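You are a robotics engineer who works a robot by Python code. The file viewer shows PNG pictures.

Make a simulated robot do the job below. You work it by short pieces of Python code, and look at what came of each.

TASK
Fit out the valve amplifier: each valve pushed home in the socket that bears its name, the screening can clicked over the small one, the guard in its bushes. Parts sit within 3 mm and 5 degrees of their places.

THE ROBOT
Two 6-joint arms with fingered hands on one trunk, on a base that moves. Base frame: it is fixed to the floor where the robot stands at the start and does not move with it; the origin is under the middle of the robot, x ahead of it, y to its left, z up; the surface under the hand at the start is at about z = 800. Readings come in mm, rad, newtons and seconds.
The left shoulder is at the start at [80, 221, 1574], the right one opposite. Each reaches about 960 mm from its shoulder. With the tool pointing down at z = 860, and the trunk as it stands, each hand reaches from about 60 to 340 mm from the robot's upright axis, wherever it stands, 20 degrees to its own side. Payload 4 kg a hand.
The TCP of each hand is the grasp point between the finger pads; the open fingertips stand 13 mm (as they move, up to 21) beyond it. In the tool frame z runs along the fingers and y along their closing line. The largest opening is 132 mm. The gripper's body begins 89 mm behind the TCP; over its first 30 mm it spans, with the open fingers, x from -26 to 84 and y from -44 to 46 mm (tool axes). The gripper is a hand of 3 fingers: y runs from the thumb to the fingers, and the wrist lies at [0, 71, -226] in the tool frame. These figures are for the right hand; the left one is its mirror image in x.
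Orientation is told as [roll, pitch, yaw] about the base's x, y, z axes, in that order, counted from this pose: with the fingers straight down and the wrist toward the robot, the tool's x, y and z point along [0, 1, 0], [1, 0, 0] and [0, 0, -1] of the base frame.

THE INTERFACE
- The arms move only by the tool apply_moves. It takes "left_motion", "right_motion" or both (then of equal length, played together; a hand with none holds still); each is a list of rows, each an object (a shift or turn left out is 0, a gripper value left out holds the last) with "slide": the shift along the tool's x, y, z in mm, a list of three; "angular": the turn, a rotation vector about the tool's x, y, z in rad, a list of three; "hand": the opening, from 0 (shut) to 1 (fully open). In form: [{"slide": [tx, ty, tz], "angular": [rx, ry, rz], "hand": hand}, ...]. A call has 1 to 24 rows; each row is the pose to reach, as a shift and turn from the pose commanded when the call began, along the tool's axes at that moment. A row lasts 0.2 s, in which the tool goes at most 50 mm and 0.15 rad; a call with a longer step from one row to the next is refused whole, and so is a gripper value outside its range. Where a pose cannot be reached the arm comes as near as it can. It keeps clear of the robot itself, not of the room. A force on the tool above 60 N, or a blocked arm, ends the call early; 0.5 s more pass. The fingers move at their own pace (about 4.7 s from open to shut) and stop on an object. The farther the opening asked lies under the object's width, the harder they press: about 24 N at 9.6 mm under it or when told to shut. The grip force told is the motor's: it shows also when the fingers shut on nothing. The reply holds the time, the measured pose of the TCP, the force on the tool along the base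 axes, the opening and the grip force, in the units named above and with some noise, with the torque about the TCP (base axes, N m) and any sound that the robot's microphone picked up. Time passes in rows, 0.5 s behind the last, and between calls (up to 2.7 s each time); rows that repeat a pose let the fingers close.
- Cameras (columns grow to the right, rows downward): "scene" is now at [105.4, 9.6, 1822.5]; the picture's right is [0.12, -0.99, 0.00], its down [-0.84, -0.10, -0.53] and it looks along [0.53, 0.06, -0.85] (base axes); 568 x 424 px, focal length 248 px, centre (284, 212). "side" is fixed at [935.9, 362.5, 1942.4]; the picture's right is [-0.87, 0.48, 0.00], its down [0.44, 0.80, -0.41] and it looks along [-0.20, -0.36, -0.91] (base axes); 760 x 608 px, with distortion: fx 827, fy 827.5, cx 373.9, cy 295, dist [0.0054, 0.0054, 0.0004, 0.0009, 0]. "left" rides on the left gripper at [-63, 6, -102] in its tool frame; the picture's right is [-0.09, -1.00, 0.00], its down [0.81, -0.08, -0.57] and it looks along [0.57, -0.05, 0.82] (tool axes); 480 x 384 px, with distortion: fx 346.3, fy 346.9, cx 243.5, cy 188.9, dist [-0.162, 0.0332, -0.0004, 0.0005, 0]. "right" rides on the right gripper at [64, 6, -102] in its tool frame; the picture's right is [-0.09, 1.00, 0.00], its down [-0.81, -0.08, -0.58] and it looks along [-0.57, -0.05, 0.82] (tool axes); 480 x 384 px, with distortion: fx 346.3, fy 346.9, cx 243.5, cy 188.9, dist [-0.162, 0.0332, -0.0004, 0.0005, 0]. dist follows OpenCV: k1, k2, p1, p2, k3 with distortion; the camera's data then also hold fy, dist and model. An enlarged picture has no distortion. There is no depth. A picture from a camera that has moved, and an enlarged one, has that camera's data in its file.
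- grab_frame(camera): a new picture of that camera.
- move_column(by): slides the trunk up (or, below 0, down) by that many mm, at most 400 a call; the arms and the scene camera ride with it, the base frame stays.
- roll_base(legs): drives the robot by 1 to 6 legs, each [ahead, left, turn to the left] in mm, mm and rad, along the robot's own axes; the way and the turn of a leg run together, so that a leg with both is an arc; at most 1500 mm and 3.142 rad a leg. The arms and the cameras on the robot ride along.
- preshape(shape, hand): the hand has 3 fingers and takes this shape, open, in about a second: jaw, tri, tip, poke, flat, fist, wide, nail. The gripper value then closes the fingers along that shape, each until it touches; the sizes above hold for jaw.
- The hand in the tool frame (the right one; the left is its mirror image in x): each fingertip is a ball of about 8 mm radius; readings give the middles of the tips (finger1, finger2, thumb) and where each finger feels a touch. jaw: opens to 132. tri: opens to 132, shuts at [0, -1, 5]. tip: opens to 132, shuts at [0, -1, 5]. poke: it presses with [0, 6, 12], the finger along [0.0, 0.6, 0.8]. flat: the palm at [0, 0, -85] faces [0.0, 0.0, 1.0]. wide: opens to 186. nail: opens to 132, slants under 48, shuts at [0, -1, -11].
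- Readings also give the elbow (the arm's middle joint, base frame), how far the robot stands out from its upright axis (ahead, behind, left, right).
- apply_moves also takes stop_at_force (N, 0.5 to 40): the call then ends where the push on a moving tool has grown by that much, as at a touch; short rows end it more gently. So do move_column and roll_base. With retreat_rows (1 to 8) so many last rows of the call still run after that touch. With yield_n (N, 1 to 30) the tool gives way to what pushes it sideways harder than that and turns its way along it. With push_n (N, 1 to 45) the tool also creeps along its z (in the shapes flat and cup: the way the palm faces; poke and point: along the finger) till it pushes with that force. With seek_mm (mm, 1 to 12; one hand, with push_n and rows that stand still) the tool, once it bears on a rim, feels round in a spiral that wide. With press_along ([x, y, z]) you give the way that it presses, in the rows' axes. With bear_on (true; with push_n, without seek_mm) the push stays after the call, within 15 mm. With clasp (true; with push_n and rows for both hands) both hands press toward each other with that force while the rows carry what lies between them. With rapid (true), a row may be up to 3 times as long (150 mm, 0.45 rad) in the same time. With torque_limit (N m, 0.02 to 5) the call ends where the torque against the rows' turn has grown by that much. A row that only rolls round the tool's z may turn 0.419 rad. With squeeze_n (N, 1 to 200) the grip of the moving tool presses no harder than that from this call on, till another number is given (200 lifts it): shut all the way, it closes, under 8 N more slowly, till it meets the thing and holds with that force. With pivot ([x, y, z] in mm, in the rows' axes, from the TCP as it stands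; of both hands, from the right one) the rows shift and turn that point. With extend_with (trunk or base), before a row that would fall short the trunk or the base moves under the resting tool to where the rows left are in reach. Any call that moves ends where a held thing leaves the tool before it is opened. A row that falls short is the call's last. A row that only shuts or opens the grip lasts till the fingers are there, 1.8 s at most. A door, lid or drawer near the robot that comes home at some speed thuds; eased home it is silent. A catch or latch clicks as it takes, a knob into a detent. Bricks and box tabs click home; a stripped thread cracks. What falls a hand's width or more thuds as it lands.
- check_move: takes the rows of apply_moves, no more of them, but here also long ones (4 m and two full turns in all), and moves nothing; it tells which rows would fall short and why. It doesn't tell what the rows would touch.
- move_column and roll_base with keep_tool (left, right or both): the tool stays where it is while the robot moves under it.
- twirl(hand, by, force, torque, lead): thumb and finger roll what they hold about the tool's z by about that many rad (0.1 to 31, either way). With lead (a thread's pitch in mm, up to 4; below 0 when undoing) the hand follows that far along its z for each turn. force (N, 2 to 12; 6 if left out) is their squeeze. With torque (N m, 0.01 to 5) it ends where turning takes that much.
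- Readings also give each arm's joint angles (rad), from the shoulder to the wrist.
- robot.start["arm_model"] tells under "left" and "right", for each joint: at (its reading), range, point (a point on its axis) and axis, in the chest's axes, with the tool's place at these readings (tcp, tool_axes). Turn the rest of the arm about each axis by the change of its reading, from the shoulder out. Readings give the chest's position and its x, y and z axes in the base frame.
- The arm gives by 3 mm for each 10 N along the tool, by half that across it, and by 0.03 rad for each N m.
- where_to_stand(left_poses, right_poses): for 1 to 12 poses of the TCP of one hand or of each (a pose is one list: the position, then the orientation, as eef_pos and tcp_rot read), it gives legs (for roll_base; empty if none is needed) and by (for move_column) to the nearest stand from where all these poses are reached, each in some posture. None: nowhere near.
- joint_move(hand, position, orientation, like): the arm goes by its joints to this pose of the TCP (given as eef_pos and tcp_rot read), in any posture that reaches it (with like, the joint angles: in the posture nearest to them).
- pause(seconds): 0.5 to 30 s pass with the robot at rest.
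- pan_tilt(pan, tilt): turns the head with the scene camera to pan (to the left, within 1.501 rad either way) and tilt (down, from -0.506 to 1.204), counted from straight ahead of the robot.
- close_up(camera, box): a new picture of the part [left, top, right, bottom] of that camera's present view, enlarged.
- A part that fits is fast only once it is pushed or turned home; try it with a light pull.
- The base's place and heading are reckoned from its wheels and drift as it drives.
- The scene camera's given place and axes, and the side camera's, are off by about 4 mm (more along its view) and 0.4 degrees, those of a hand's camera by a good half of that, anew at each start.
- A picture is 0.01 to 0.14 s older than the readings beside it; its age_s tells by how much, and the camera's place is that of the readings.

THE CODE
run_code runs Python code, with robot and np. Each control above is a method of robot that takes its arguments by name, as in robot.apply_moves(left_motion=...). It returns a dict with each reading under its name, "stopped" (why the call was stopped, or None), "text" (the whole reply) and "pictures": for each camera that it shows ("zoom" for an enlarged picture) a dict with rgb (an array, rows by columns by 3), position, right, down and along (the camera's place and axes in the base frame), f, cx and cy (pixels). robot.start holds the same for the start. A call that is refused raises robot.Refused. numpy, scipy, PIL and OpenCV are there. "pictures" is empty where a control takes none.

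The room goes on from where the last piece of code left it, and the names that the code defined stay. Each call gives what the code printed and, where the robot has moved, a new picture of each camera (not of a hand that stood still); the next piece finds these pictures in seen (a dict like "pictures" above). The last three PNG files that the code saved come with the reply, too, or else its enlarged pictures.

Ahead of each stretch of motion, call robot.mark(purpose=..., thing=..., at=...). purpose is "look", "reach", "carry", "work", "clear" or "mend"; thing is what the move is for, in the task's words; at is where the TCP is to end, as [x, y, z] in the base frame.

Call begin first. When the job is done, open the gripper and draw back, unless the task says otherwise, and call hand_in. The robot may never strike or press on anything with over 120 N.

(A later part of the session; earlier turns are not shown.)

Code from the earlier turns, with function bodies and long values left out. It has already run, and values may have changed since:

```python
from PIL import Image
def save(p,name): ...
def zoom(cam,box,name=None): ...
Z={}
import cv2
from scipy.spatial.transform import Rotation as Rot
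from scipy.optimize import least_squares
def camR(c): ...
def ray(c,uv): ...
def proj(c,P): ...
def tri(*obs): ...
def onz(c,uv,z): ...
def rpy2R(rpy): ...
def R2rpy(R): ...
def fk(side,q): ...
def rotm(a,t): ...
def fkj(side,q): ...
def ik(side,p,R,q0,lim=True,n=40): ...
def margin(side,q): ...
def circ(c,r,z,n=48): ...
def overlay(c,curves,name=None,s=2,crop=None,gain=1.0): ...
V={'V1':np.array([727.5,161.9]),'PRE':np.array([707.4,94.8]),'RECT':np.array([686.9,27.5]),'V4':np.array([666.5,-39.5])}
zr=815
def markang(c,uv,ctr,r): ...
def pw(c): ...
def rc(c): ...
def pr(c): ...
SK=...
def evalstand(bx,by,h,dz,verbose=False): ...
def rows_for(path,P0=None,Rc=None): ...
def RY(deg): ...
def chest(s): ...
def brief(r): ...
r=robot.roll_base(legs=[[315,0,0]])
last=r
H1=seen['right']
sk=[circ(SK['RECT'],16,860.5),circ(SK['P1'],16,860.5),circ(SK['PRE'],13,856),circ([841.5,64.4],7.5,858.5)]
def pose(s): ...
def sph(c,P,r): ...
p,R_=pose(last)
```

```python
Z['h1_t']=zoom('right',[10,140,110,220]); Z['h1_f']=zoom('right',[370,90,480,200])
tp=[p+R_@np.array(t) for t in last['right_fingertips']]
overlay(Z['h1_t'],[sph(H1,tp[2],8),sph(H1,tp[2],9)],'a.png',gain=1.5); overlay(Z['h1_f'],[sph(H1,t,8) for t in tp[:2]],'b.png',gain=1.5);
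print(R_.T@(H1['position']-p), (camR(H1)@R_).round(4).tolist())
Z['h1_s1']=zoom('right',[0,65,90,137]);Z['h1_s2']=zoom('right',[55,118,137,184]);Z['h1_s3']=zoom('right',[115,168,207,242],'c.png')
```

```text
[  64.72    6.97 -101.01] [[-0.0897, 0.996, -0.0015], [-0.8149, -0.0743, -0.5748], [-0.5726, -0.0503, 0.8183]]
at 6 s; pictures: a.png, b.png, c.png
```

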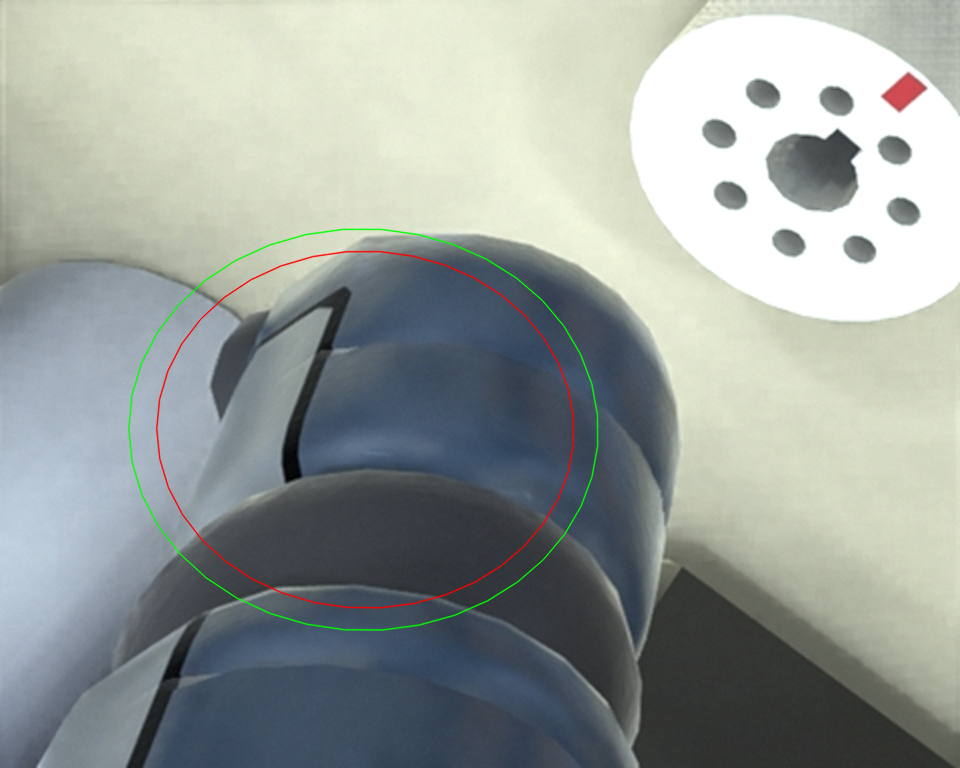

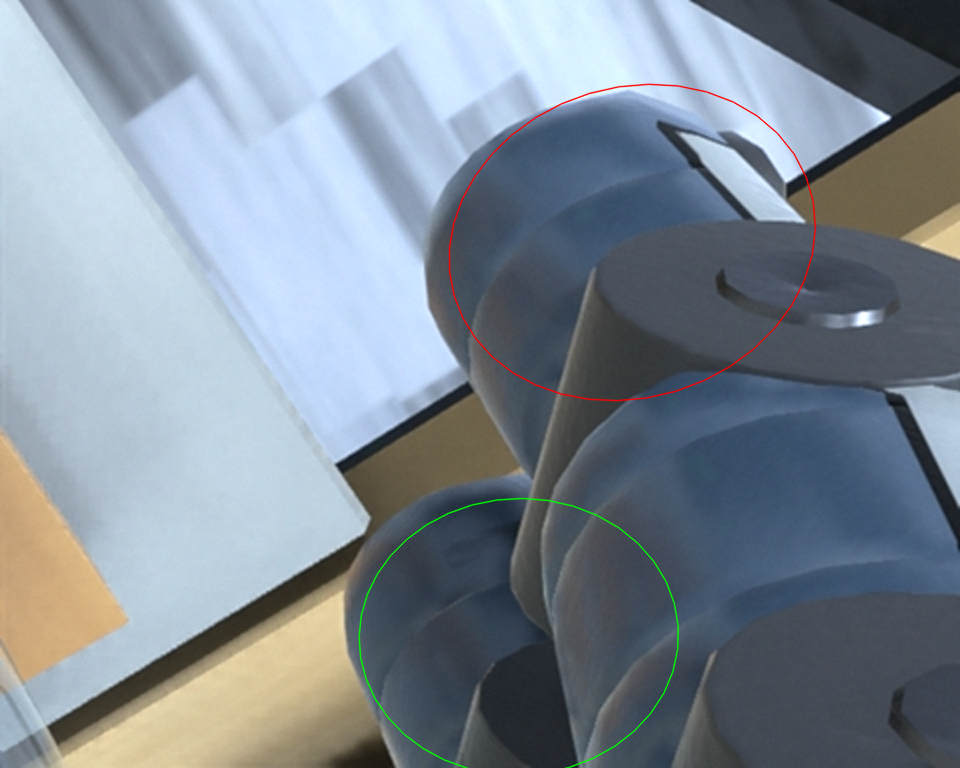

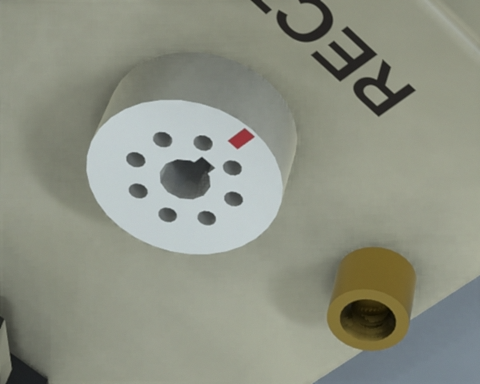

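```python
from scipy import ndimage as ndi
def rectify(c,ctr,z,half=22,res=.1):
    g=np.arange(-half,half,res); X,Y=np.meshgrid(ctr[0]+g,ctr[1]+g)
    uv=proj(c,np.stack([X.ravel(),Y.ravel(),np.full(X.size,z)],1)).astype(np.float32)
    return cv2.remap(c['rgb'],uv[:,0].reshape(X.shape),uv[:,1].reshape(X.shape),cv2.INTER_LINEAR),g
def findsock(c,name,guess=None):
    ctr=np.array(SK[name] if guess is None else guess); z=ctr[2]
    im,g=rectify(c,ctr,z,26); b=cv2.GaussianBlur(im[:,:,2].astype(float),(0,0),1.5)
    w=np.percentile(b[150:-150,150:-150],85); lab,n=ndi.label(b<.8*w); H=[]
    amin,amax=(1.8,6) if name=='PRE' else (3.5,10)
    for i,s in enumerate(ndi.find_objects(lab)):
        m=lab[s]==i+1; a=m.sum()*.01
        if amin<a<amax and .75<m.shape[0]/m.shape[1]<1.33 and m.mean()>.68 and im[s][m][:,0].mean()<1.4*im[s][m][:,2].mean():
            yy,xx=ndi.center_of_mass(m); H.append([ctr[0]+g[0]+.1*(xx+s[1].start),ctr[1]+g[0]+.1*(yy+s[0].start)])
    H=np.array(H)
    if len(H)<5: return None
    A=np.c_[2*H,np.ones(len(H))]; s=np.linalg.lstsq(A,(H**2).sum(1),rcond=None)[0]; cc=s[:2]; d=H-cc; rr=np.linalg.norm(d,axis=1)
    per=36 if name=='PRE' else 45; off=0 if name=='PRE' else 22.5
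    ang=np.degrees(np.arctan2(d[:,1],d[:,0]))
    return dict(uv=proj(c,[cc[0],cc[1],z]),c=cc,r=rr.mean(),sd=rr.std(),n=len(H),ang=np.sort((ang-163.3)%360))
for k,n in [('sd_s1','P2'),('sd_s1','PRE'),('sd_s2','P1'),('sd_s2','RECT'),('h1_s1','PRE'),('h1_s2','P1'),('h1_s3','RECT')]:
    print(k,n,findsock(Z[k],n))
```

```text
sd_s1 P2 {'uv': array([298.27, 237.51]), 'c': array([ 777.34, -146.75]), 'r': np.float64(8.780406156765316), 'sd': np.float64(0.007147079204564746), 'n': 8, 'ang': array([ 22.27,  67.24, 112.32, 157.21, 202.3 , 247.28, 292.3 , 337.32])}
sd_s1 PRE {'uv': array([341.9 , 459.17]), 'c': array([794.1, -91.6]), 'r': np.float64(6.017386225122162), 'sd': np.float64(0.005481115141381069), 'n': 9, 'ang': array([ 35.88,  71.87, 107.77, 143.73, 179.8 , 215.74, 251.86, 287.77, 323.87])}
sd_s2 P1 {'uv': array([323.07,  94.46]), 'c': array([810.65, -37.32]), 'r': np.float64(8.784291776153111), 'sd': np.float64(0.007715479652127343), 'n': 8, 'ang': array([ 22.29,  67.33, 112.27, 157.23, 202.23, 247.38, 292.27, 337.18])}
sd_s2 RECT {'uv': array([372.51, 345.19]), 'c': array([828.73,  22.23]), 'r': np.float64(8.778555084598866), 'sd': np.float64(0.006718324405918726), 'n': 8, 'ang': array([ 22.21,  67.38, 112.32, 157.28, 202.33, 247.26, 292.22, 337.28])}
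h1_s1 PRE {'uv': array([231.75, 201.66]), 'c': array([793.05, -89.75]), 'r': np.float64(6.070863026051888), 'sd': np.float64(0.00822093690192487), 'n': 9, 'ang': array([ 36.  ,  71.95, 108.07, 143.85, 179.95, 215.89, 251.92, 288.05, 323.95])}
h1_s2 P1 {'uv': array([235.3 , 215.49]), 'c': array([810.39, -34.64]), 'r': np.float64(8.893583097482951), 'sd': np.float64(0.008029571451240915), 'n': 8, 'ang': array([ 22.31,  67.4 , 112.55, 157.52, 202.44, 247.48, 292.56, 337.5 ])}
h1_s3 RECT {'uv': array([184.72, 178.96]), 'c': array([828.46,  25.6 ]), 'r': np.float64(8.884364251184962), 'sd': np.float64(0.012041366076104197), 'n': 8, 'ang': array([ 22.39,  67.45, 112.62, 157.6 , 202.45, 247.33, 292.43, 337.6 ])}
at 6 s; pictures: none, as the robot has not moved
```

```python
KEY=163.1
SK={'RECT':np.array([828.73,22.23,860.5]),'P1':np.array([810.65,-37.32,860.5]),'PRE':np.array([794.1,-91.6,856]),'P2':np.array([777.34,-146.75,860.5])}
def holes(c,name):
    ctr=SK[name]; z=ctr[2]
    im,g=rectify(c,ctr,z,20); b=cv2.GaussianBlur(im[:,:,2].astype(float),(0,0),1.5)
    w=np.percentile(b[80:-80,80:-80],85); lab,n=ndi.label(b<.8*w); H=[]
    amin,amax=(1.8,6) if name=='PRE' else (3.5,10)
    for i,s in enumerate(ndi.find_objects(lab)):
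        m=lab[s]==i+1; a=m.sum()*.01
        if amin<a<amax and .82<m.shape[0]/m.shape[1]<1.22 and m.mean()>.7 and im[s][m][:,0].mean()<1.4*im[s][m][:,2].mean():
            yy,xx=ndi.center_of_mass(m); H.append([ctr[0]+g[0]+.1*(xx+s[1].start),ctr[1]+g[0]+.1*(yy+s[0].start)])
    H=np.array(H)
    if len(H)<5: return []
    s=np.linalg.lstsq(np.c_[2*H,np.ones(len(H))],(H**2).sum(1),rcond=None)[0]; d=H-s[:2]
    if np.linalg.norm(d,axis=1).std()>.15: return []
    per,off,r=(36,0,6.017) if name=='PRE' else (45,22.5,8.78)
    a=np.radians(np.round((np.degrees(np.arctan2(d[:,1],d[:,0]))-KEY-off)/per)*per+off+KEY)
    out=[]
    for h,t in zip(H,a):
        q=camR(c)@(np.r_[h,z]-c['position']); out.append((ctr+[r*np.cos(t),r*np.sin(t),0],q[:2]/q[2]))
    return out
def pnp(c,obs,rotsig=.004):
    Rc=camR(c); P=np.array([o[0] for o in obs]); U=np.array([o[1] for o in obs])
    def f(x):
        q=(P-c['position']-x[:3])@(Rc@Rot.from_rotvec(x[3:]).as_matrix().T).T
        return np.r_[((q[:,:2]/q[:,2:]-U)/.0006).ravel(),x[3:]/rotsig,x[:3]/20]
    s=least_squares(f,np.zeros(6),x_scale=[1,1,1,.003,.003,.003]); return s.x,np.sqrt((s.fun[:-6]**2).mean())*.6
def corr(c,x):
    d=dict(c); d['position']=np.array(c['position'])+x[:3]; M=camR(c)@Rot.from_rotvec(x[3:]).as_matrix().T; d['right'],d['down'],d['along']=M; return d
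obs=holes(Z['h1_s1'],'PRE')+holes(Z['h1_s2'],'P1')+holes(Z['h1_s3'],'RECT')
x1,e=pnp(Z['h1_s1'],obs); print(x1[:3],np.degrees(x1[3:]),e, Z['h1_s1']['position'],Z['h1_s2']['position'],H1['position'])
overlay(corr(Z['h1_v'],x1),rc(V['RECT'])+pr(V['PRE']),'b.png')
print(onz(Z['h1_v'],(166,206),913), onz(corr(Z['h1_v'],x1),(166,206),910), tri((corr(Z['h1_v'],x1),(166,206)),(Z['sd_v1'],(456,364))))
```

```text
[ 2.39 -4.24 -3.97] [ 0.12 -0.16  0.24] 0.4090130546768378 [ 631.3   -9.9 1100.7] [ 631.3   -9.9 1100.7] [ 631.3   -9.9 1100.7]
[684.06  30.67 913.  ] [686.59  26.89 910.  ] (array([686.54,  27.51, 908.83]), array([0.52, 0.52]))
at 6 s; pictures: b.png
```

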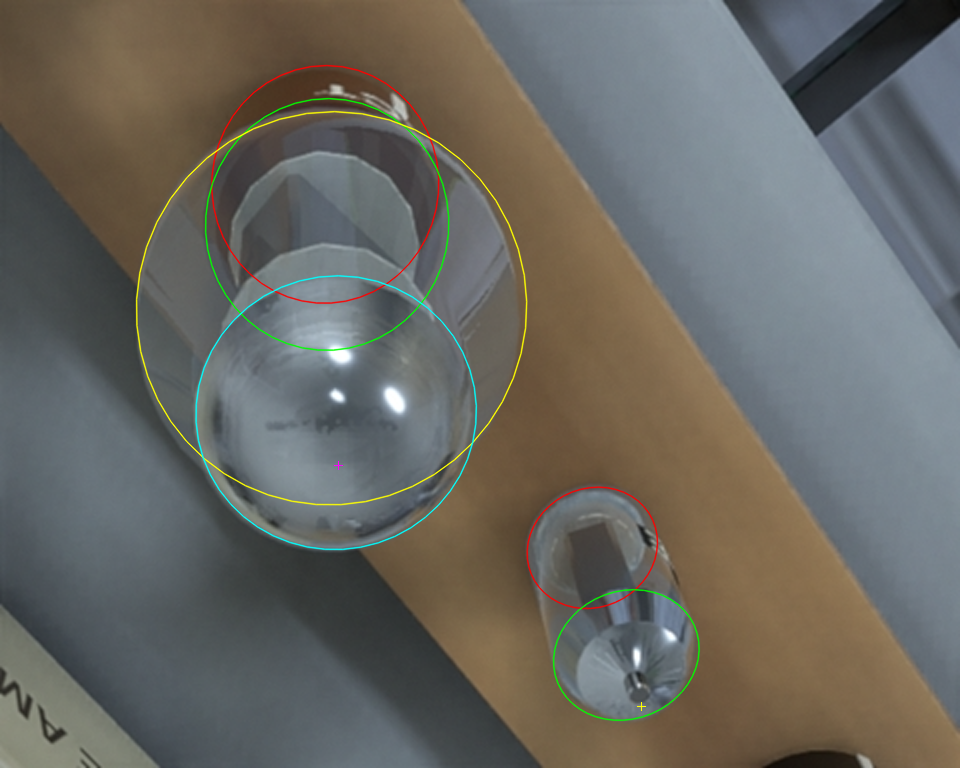

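```python
def prof(c,pr_): return [circ(c,r,zr+h) for h,r in pr_]
PR=[(0,16),(22,16),(54,22.2),(60,22.2),(66,22.2),(84,14.2),(95,14.2)]
a=overlay(Z['h0_rect'],prof(V['RECT'],PR),gain=1.6,s=1.5); b=overlay(Z['h0_pre'],prof(V['RECT'],PR)+pr(V['PRE']),gain=1.6,s=1.5)
Image.fromarray(np.hstack([a,b])).save('a.png')
a=overlay(Z['sc_v2'],prof(V['RECT'],PR),s=3,crop=[60,60,260,360]);b=overlay(Z['sc_v2'],[],s=3,crop=[60,60,260,360])
Image.fromarray(np.hstack([a,b])).save('b.png')
a=overlay(Z['sd_v1'],prof(V['RECT'],PR),s=3,crop=[340,290,560,580],gain=1.5);b=overlay(Z['sd_v1'],[],s=3,crop=[340,290,560,580],gain=1.5)
Image.fromarray(np.hstack([a,b])).save('c.png')
```

```text
at 6 s; pictures: a.png, b.png, c.png
```

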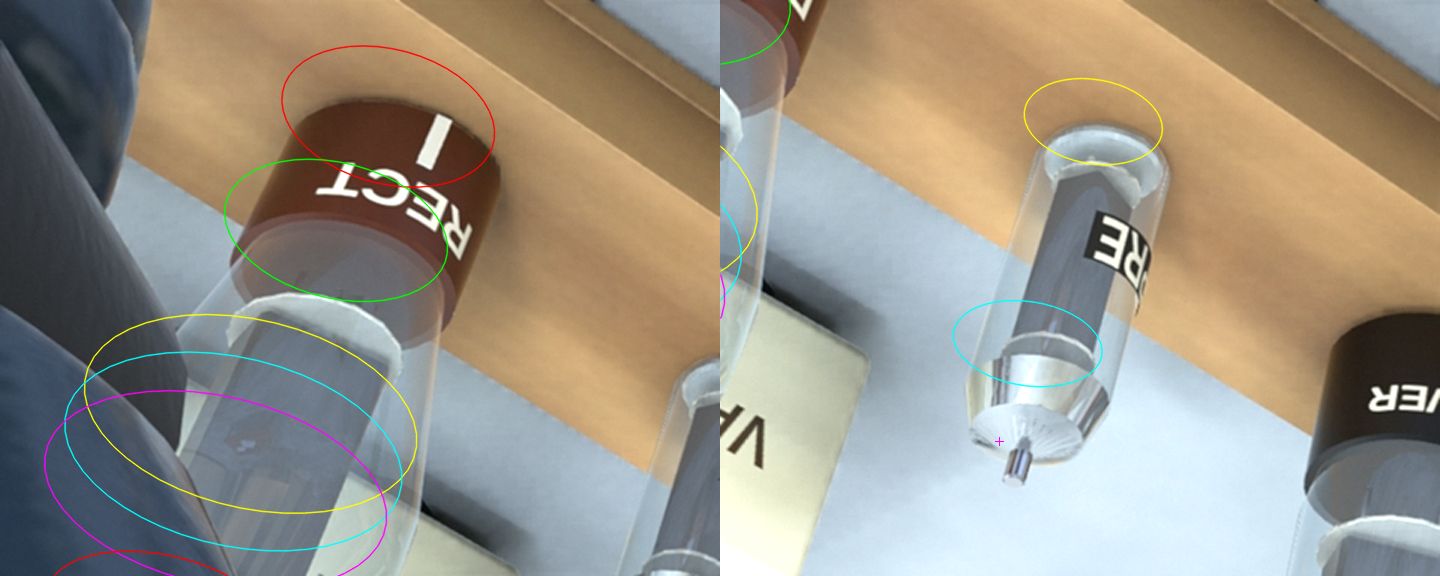

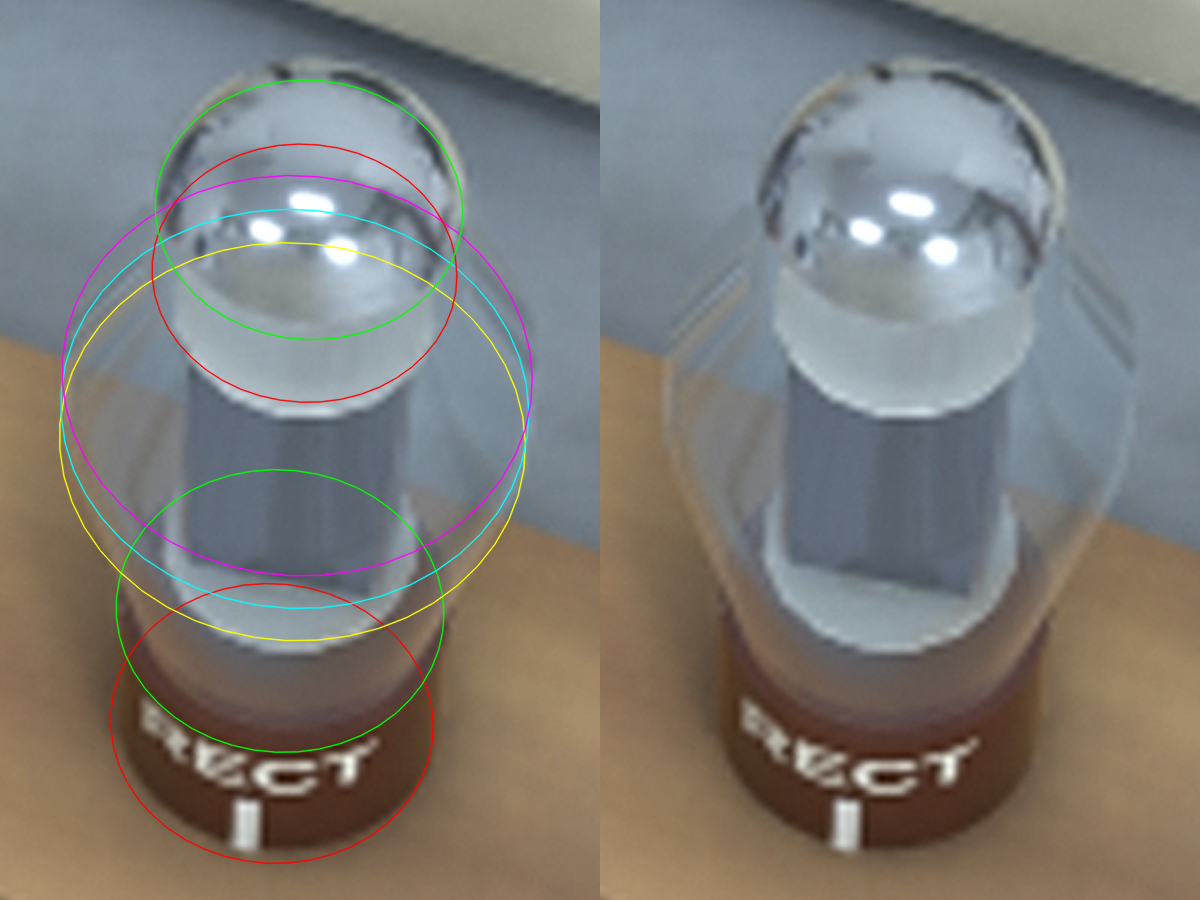

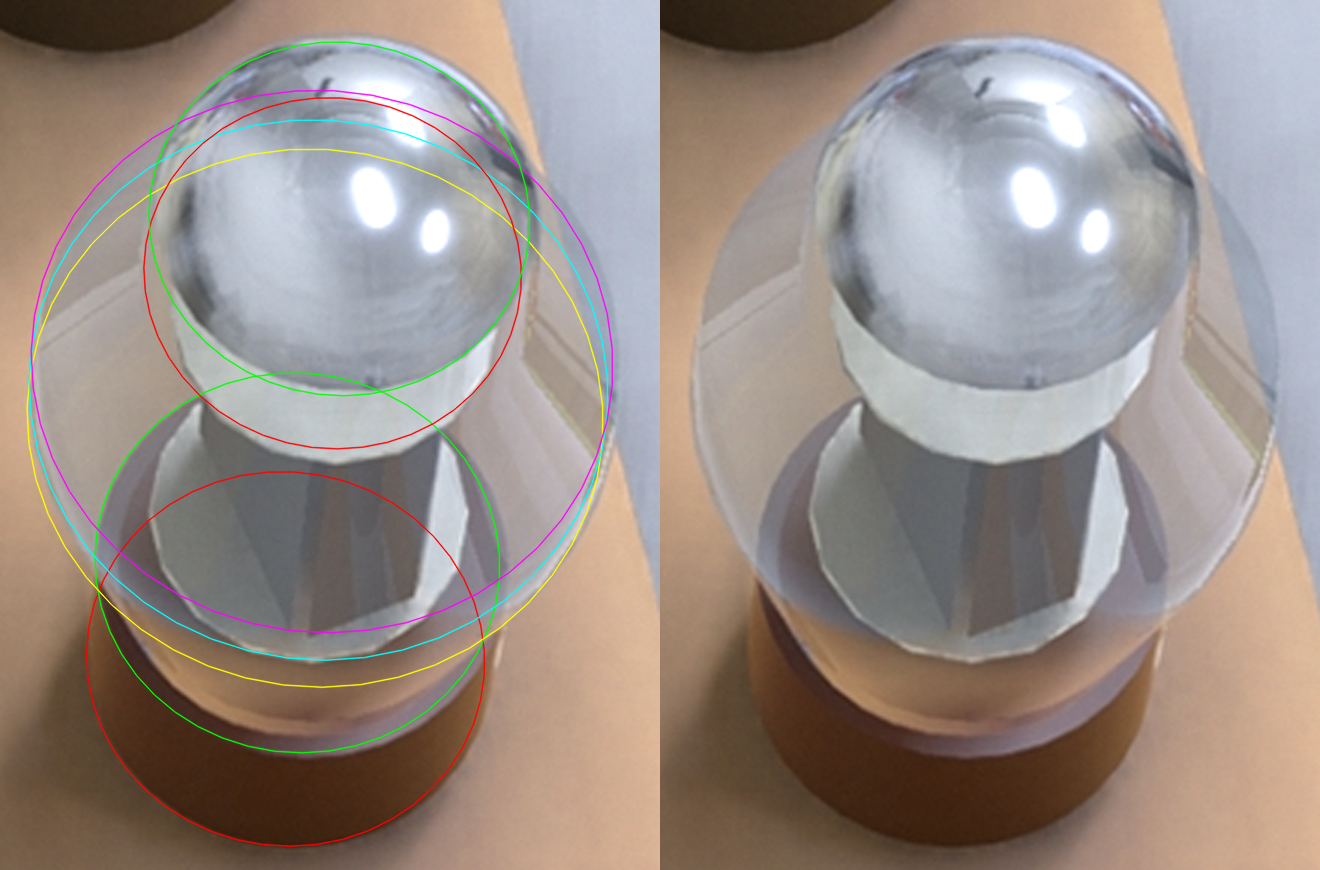

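```python
from scipy.spatial.transform import Slerp
def ease(n):
    t=np.arange(1,n+1)/n; return t*t*(3-2*t)
def line(P0,Ra,P1,Rb,n,gap=None,smooth=True):
    P0=np.array(P0,float);P1=np.array(P1,float); rv=Rot.from_matrix(Rb@Ra.T).as_rotvec()
    return [(P0+(P1-P0)*s,Rot.from_rotvec(rv*s).as_matrix()@Ra,gap) for s in (ease(n) if smooth else np.arange(1,n+1)/n)]
LOG=[]
def go(path,ref=None,**kw):
    global last
    P0,Rc=pose(last) if ref is None else ref
    r=robot.apply_moves(right_motion=rows_for(path,P0,Rc),**kw); last=r; LOG.append(r); brief(r); return r
def rel(rows,**kw):
    global last
    r=robot.apply_moves(right_motion=rows,**kw); last=r; LOG.append(r); brief(r); return r
p,R_=pose(last); T=[683.7,27.4,920]
robot.mark(purpose='reach',thing='RECT valve',at=T)
go(line(p,R_,T,RY(130),14,gap=46))
Z['h2']=zoom('right',[140,70,360,246],'a.png'); Z['sd_h2']=zoom('side',[350,270,476,371],'b.png')
```

```text
t 8.7 stopped: None | pos [681.8, 28.2, 921.3] rot [  0.06  -0.06 129.83] | F [-0.6, 0.5, -0.3] M [-0.01, -0.01, -0.04] | gap 45.8 grip 0.1 
  tips [[12.1, 30.7, 5.3], [-11.7, 31.2, 4.5], [0.3, -31.9, 4.2]] q [-0.894, 0.026, 0.0, 1.499, -0.686, -1.66, -1.391]
  > right joints allow a turn about the tool's z of: [0.698, -1.396]
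at 9 s; pictures: scene, right, side, a.png, b.png
```

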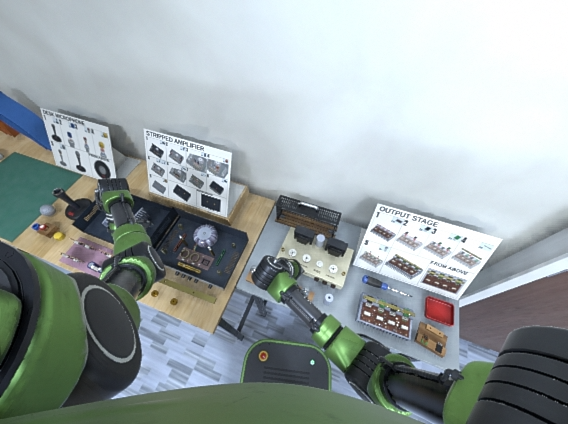

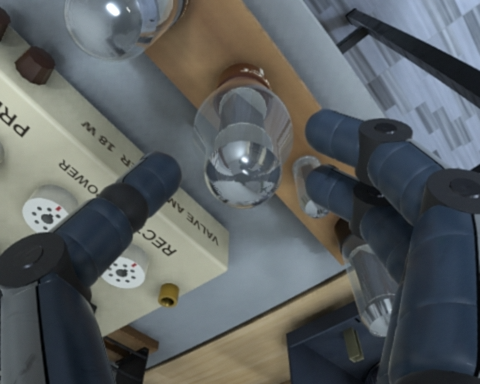

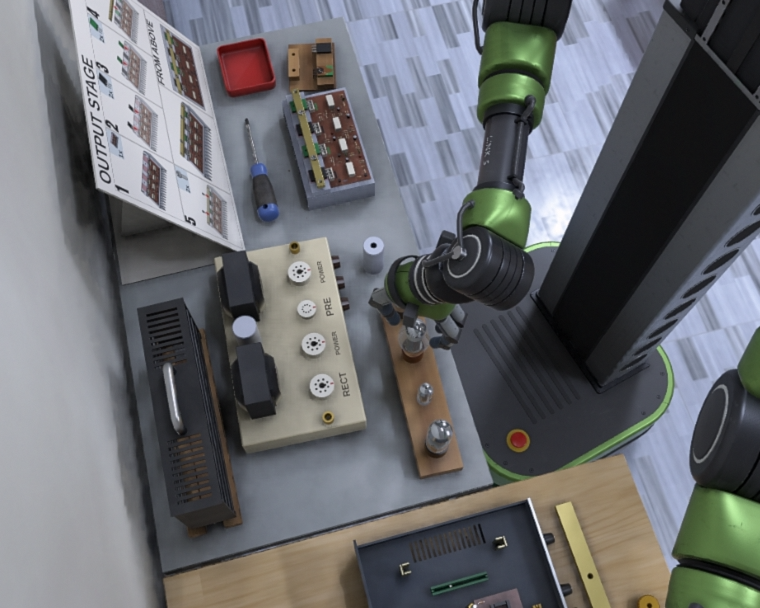

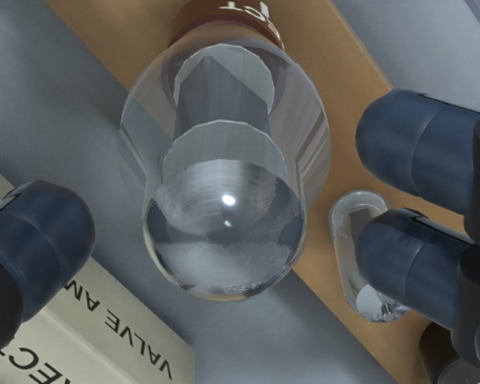

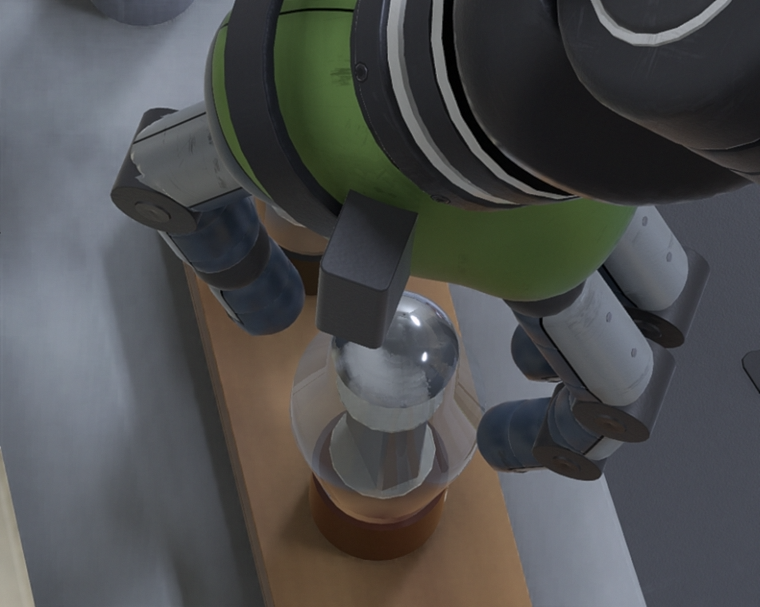

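```python
st2=last; p,R_=pose(last); tp=[p+R_@np.array(t) for t in last['right_fingertips']]
print(tri((Z['h1_v'],(166,206)),(Z['h2'],(224,219))))
print(R_.T@(Z['h2']['position']-p))
OFF=np.array([-3.8,.8,8])
overlay(Z['h2'],[sph(Z['h2'],t,8) for t in tp]+[c+OFF for c in prof(V['RECT'],PR)],'a.png',gain=1.4)
overlay(Z['sd_h2'],[sph(Z['sd_h2'],t-OFF,8) for t in tp],'b.png',s=1.5,gain=1.4);
Z['h2_s1']=zoom('right',[10,175,90,239]); Z['h2_s2']=zoom('right',[95,240,190,316],'c.png')
print(findsock(Z['h2_s1'],'P1',SK['P1']+OFF),findsock(Z['h1_s2'],'P1',SK['P1']+OFF))
```

```text
(array([683.27,  29.82, 916.16]), array([0.19, 0.19]))
[  64.01    6.53 -101.93]
{'uv': array([232.26, 252.73]), 'c': array([805.09, -33.52]), 'r': np.float64(8.574379952281403), 'sd': np.float64(0.00264087716752359), 'n': 6, 'ang': array([ 22.32,  67.38, 112.33, 157.32, 202.25, 337.32])} {'uv': array([235.29, 215.5 ]), 'c': array([804.43, -33.82]), 'r': np.float64(8.598316859975178), 'sd': np.float64(0.005886468460682341), 'n': 8, 'ang': array([ 22.35,  67.41, 112.54, 157.51, 202.45, 247.42, 292.6 , 337.49])}
at 9 s; pictures: a.png, b.png, c.png
```

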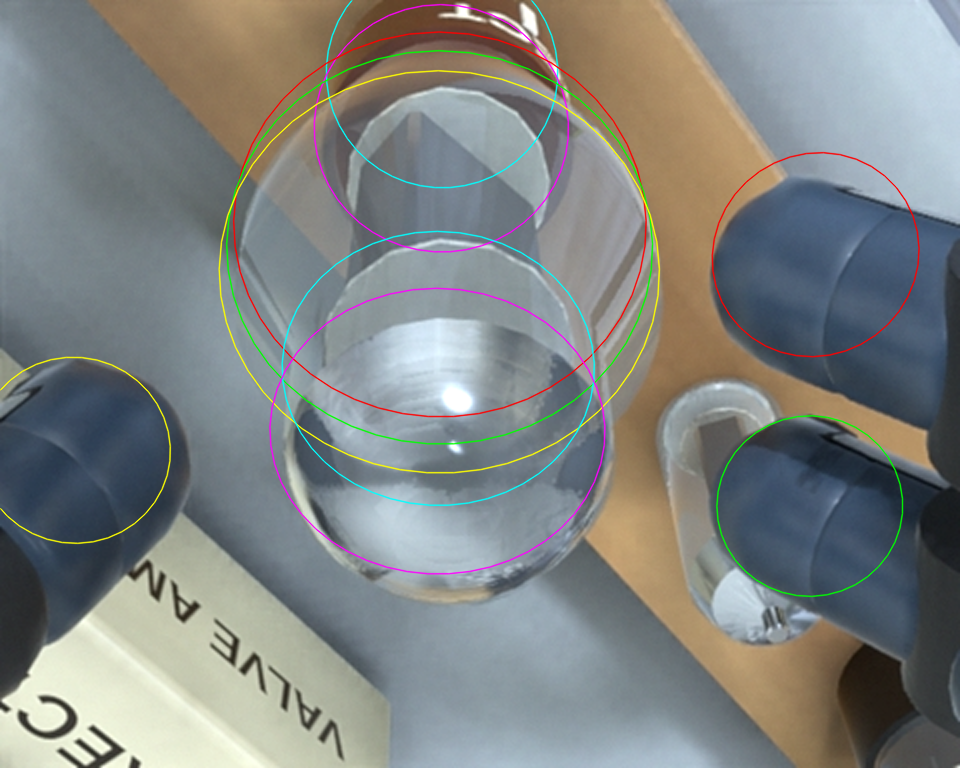

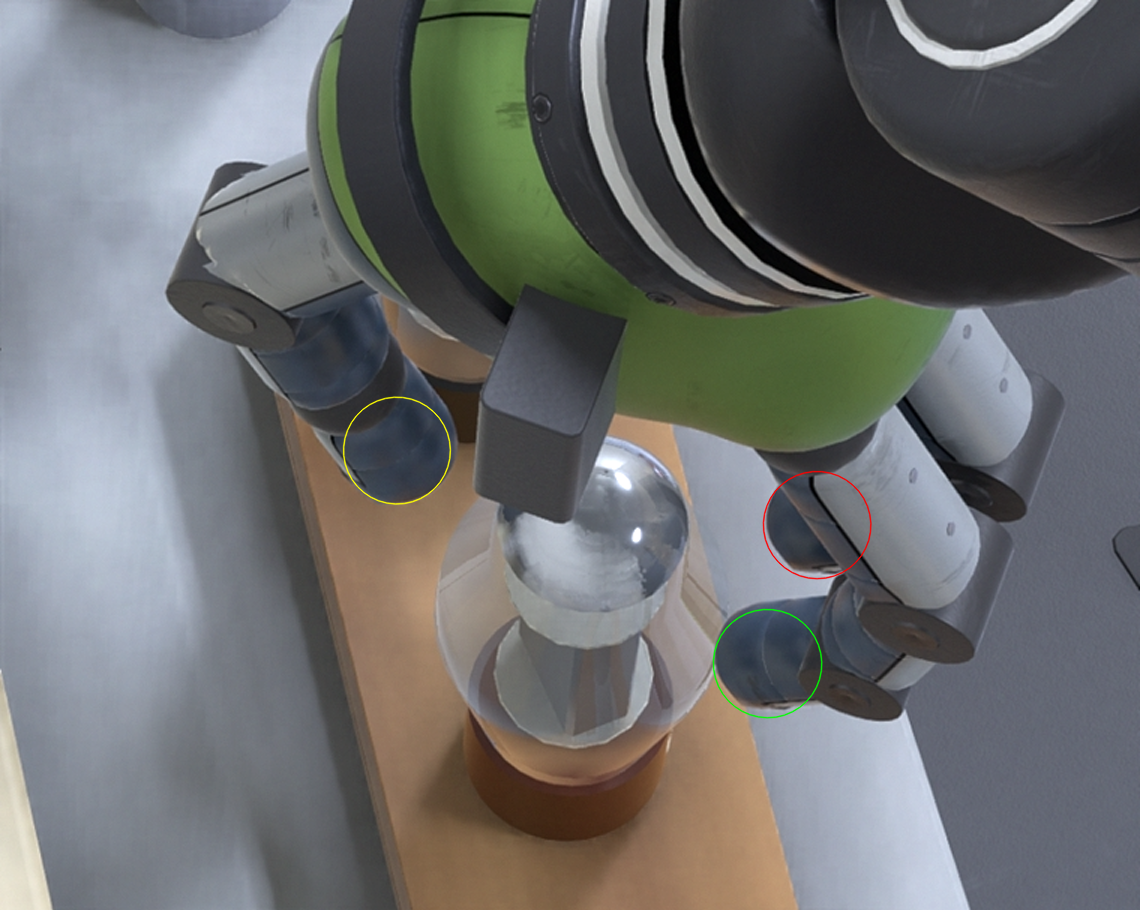

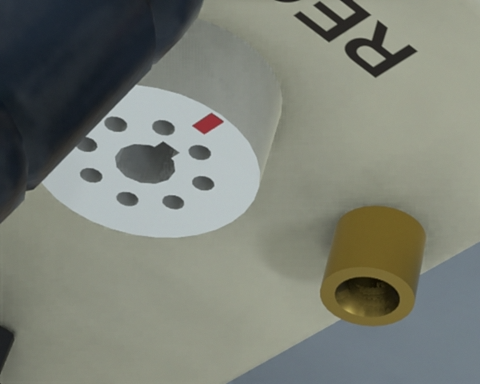

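```python
p,R_=pose(last); T=[684.0,28.0,913]
robot.mark(purpose='reach',thing='RECT valve',at=T)
path=line(p,R_,T,RY(130),3,gap=36)+[(np.array(T),RY(130),0)]*3
go(path,squeeze_n=20)
Z['h3']=zoom('right',[140,50,360,226],'a.png'); Z['sd_h3']=zoom('side',[350,270,476,371],'b.png')
```

```text
t 11.9 stopped: None | pos [684.0, 27.9, 912.7] rot [ -0.17  -0.11 130.35] | F [-0.4, 1.3, 0.3] M [0.08, 0.09, 0.0] | gap 23.2 grip 20.4 
  tips [[11.4, 17.4, 5.0], [-12.1, 18.4, 5.3], [0.1, -19.9, 3.3]] q [-0.887, 0.03, 0.0, 1.471, -0.686, -1.628, -1.386]
  > right_mean force: [-0.66, 0.8, 0.21]
  > right_touch: [[6.8, 15.0, 9.0], [-8.4, 16.3, 9.3], [-1.0, -12.7, 3.1]]
  > right joints allow a turn about the tool's z of: [0.698, -1.396]
at 12 s; pictures: scene, right, side, a.png, b.png
```

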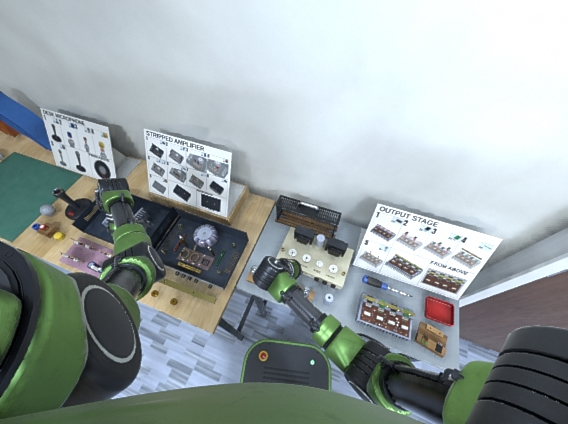

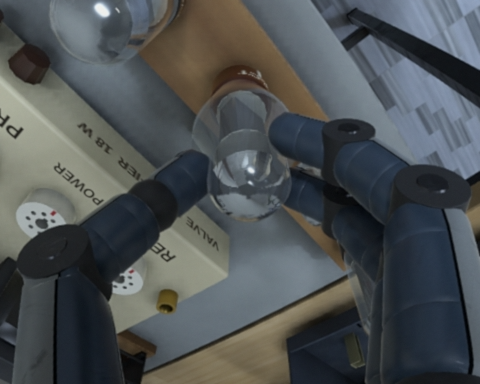

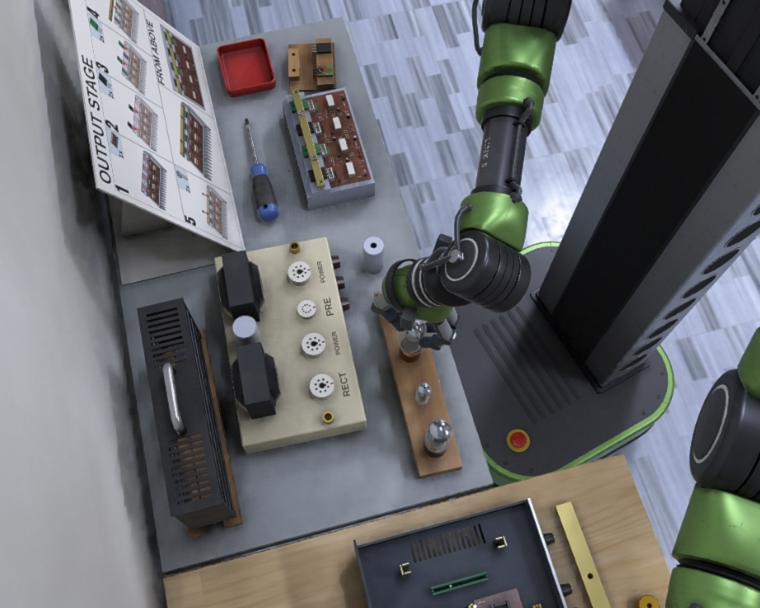

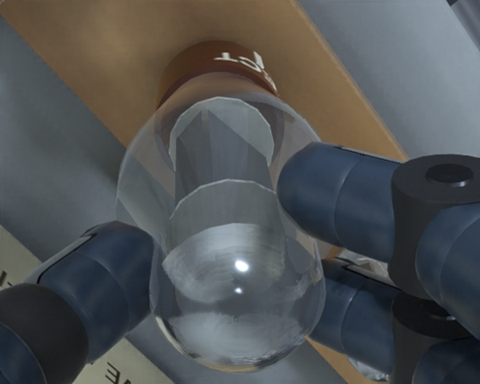

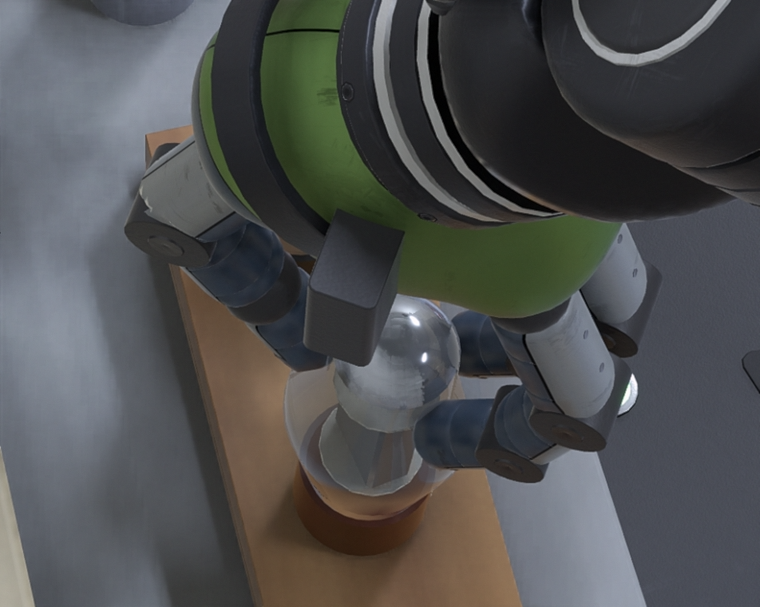

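```python
def shift(c,d):
    e=dict(c); e['position']=np.array(c['position'])+d; return e
def vR(v): return Rot.from_rotvec([v[3],v[4],0]).as_matrix()
def feat_pts(c,v,f,n=30):
    # v: foot xyz, tilt rx, ry ; f: (kind,h,r,a0,a1) with angles counted from the side facing the camera
    kind,h,r,a0,a1=f[:5]; Rv=vR(v); ctr=np.array(v[:3])+Rv[:,2]*h; t=np.radians(np.linspace(a0,a1,n))
    d=c['position']-ctr
    if kind=='c':
        u=d-Rv[:,2]*(d@Rv[:,2]); u/=np.linalg.norm(u); w=np.cross(Rv[:,2],u); N=np.outer(np.cos(t),u)+np.outer(np.sin(t),w); T=np.outer(-np.sin(t),u)+np.outer(np.cos(t),w); return ctr+r*N,T
    if kind=='s':
        L=np.linalg.norm(d); d=d/L; u=-(Rv[:,2]-d*(d@Rv[:,2])); u/=np.linalg.norm(u); w=np.cross(d,u); N=np.outer(np.cos(t),u)+np.outer(np.sin(t),w); T=np.outer(-np.sin(t),u)+np.outer(np.cos(t),w)
        return ctr+d*r*r/L+r*np.sqrt(1-r*r/L/L)*N,T
    if kind in 'lr':
        u=d-Rv[:,2]*(d@Rv[:,2]); L=np.linalg.norm(u); u/=L; w=np.cross(Rv[:,2],u); s=1 if kind=='r' else -1
        N=u*r/L+s*w*np.sqrt(1-r*r/L/L); return np.array(v[:3])+r*N+np.outer(np.linspace(a0,a1,n),Rv[:,2]),np.tile(Rv[:,2],(n,1))
def edgesearch(c,P,T,mm):
    uv=proj(c,P); t=proj(c,P+.01*T)-uv; t/=np.linalg.norm(t,axis=1)[:,None]; nn=np.c_[-t[:,1],t[:,0]]
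    sc_=c['f']/((P.mean(0)-c['position'])@c['along']); s=np.arange(-mm*sc_-1,mm*sc_+1,.25)
    if '_b' not in c: c['_b']=cv2.GaussianBlur(np.sqrt(c['rgb'].astype(np.float32)),(0,0),.8)
    X=(uv[:,0:1]+nn[:,0:1]*s).astype(np.float32);Y=(uv[:,1:2]+nn[:,1:2]*s).astype(np.float32)
    I=cv2.remap(c['_b'],X,Y,cv2.INTER_CUBIC,borderMode=cv2.BORDER_REPLICATE); G=np.linalg.norm(ndi.gaussian_filter1d(I,2,axis=1,order=1),axis=2)
    k=G.argmax(1); ok=(k>2)&(k<len(s)-3)&(uv[:,0]>3)&(uv[:,1]>3)&(uv[:,0]<c['rgb'].shape[1]-3)&(uv[:,1]<c['rgb'].shape[0]-3)
    return uv+nn*s[k][:,None],nn,ok,sc_
def fitv(views,v0,shape,free=(),mms=(2,1,.6),sig=(50,50,50,.3,.3)):
    v=np.array(v0,float); shape={k:list(x) for k,x in shape.items()}
    for mm in mms:
        D=[]
        for c,fs in views:
            for nm,a0,a1 in fs:
                P,T=feat_pts(c,v,shape[nm]+[a0,a1]); D.append((c,nm,a0,a1)+edgesearch(c,P,T,mm))
        def f(x,parts=False):
            sh={k:list(s) for k,s in shape.items()}
            for j,(nm,i) in enumerate(free): sh[nm][i]=x[5+j]
            o=[]
            for c,nm,a0,a1,E,nn,ok,sc_ in D:
                P,T=feat_pts(c,x[:5],sh[nm]+[a0,a1]); o.append((((proj(c,P)-E)*nn).sum(1)/sc_)[ok])
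            if parts: return sh,[(d[1],len(a),round(float(np.median(np.abs(a))),2) if len(a) else None) for d,a in zip(D,o)]
            return np.r_[np.concatenate(o),np.repeat((x[:5]-v0)/np.array(sig)*.1,25)]
        s=least_squares(f,np.r_[v,[shape[nm][i] for nm,i in free]],loss='cauchy',f_scale=mm/4,x_scale=[1,1,1,.01,.01]+[1]*len(free))
        v=s.x[:5]; shape,info=f(s.x,True)
    return v,shape,info
def showv(views,v,shape,names=('a.png','b.png','c.png'),s=2,gain=1.4,extra=[]):
    for (c,fs),n in zip(views,names):
        overlay(c,[feat_pts(c,v,list(shape[nm])+[a0,a1])[0] for nm,a0,a1 in fs]+extra,n,s=s if c['rgb'].shape[1]<600 else 1.5,gain=gain)
SH_R={'foot':['c',0,16.2],'top':['c',22,16.2],'d1':['c',36,12],'d2':['c',76,12],'dome':['s',94.5,14.2]}
c1=corr(Z['h1_v'],x1)
views=[(Z['sd_v1'],[('foot',-70,70),('d1',-80,80),('d2',-60,60),('dome',90,270)]),(c1,[('foot',-40,15),('d1',-70,70),('d2',-40,40),('dome',100,260)])]
v,SH_R,info=fitv(views,[686.7,27.5,815,0,0],SH_R,free=[('foot',2),('d1',1),('d1',2),('d2',1),('d2',2),('dome',1),('dome',2)],sig=(50,50,50,.003,.003))
print(v[:3],np.degrees(v[3:]),SH_R,info); showv(views,v,SH_R)
```

```text
[686.74  27.66 814.13] [ 0.07 -0.13] {'foot': ['c', 0, np.float64(15.73695223993657)], 'top': ['c', 22, 16.2], 'd1': ['c', np.float64(33.84626710313541), np.float64(12.36604095460169)], 'd2': ['c', np.float64(77.38036567396075), np.float64(12.466483232951054)], 'dome': ['s', np.float64(92.84396912004178), np.float64(14.087469384863418)]} [('foot', 30, 0.08), ('d1', 30, 0.07), ('d2', 30, 0.06), ('dome', 30, 0.43), ('foot', 30, 0.19), ('d1', 29, 0.48), ('d2', 30, 0.22), ('dome', 24, 0.11)]
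at 12 s; pictures: a.png, b.png
```

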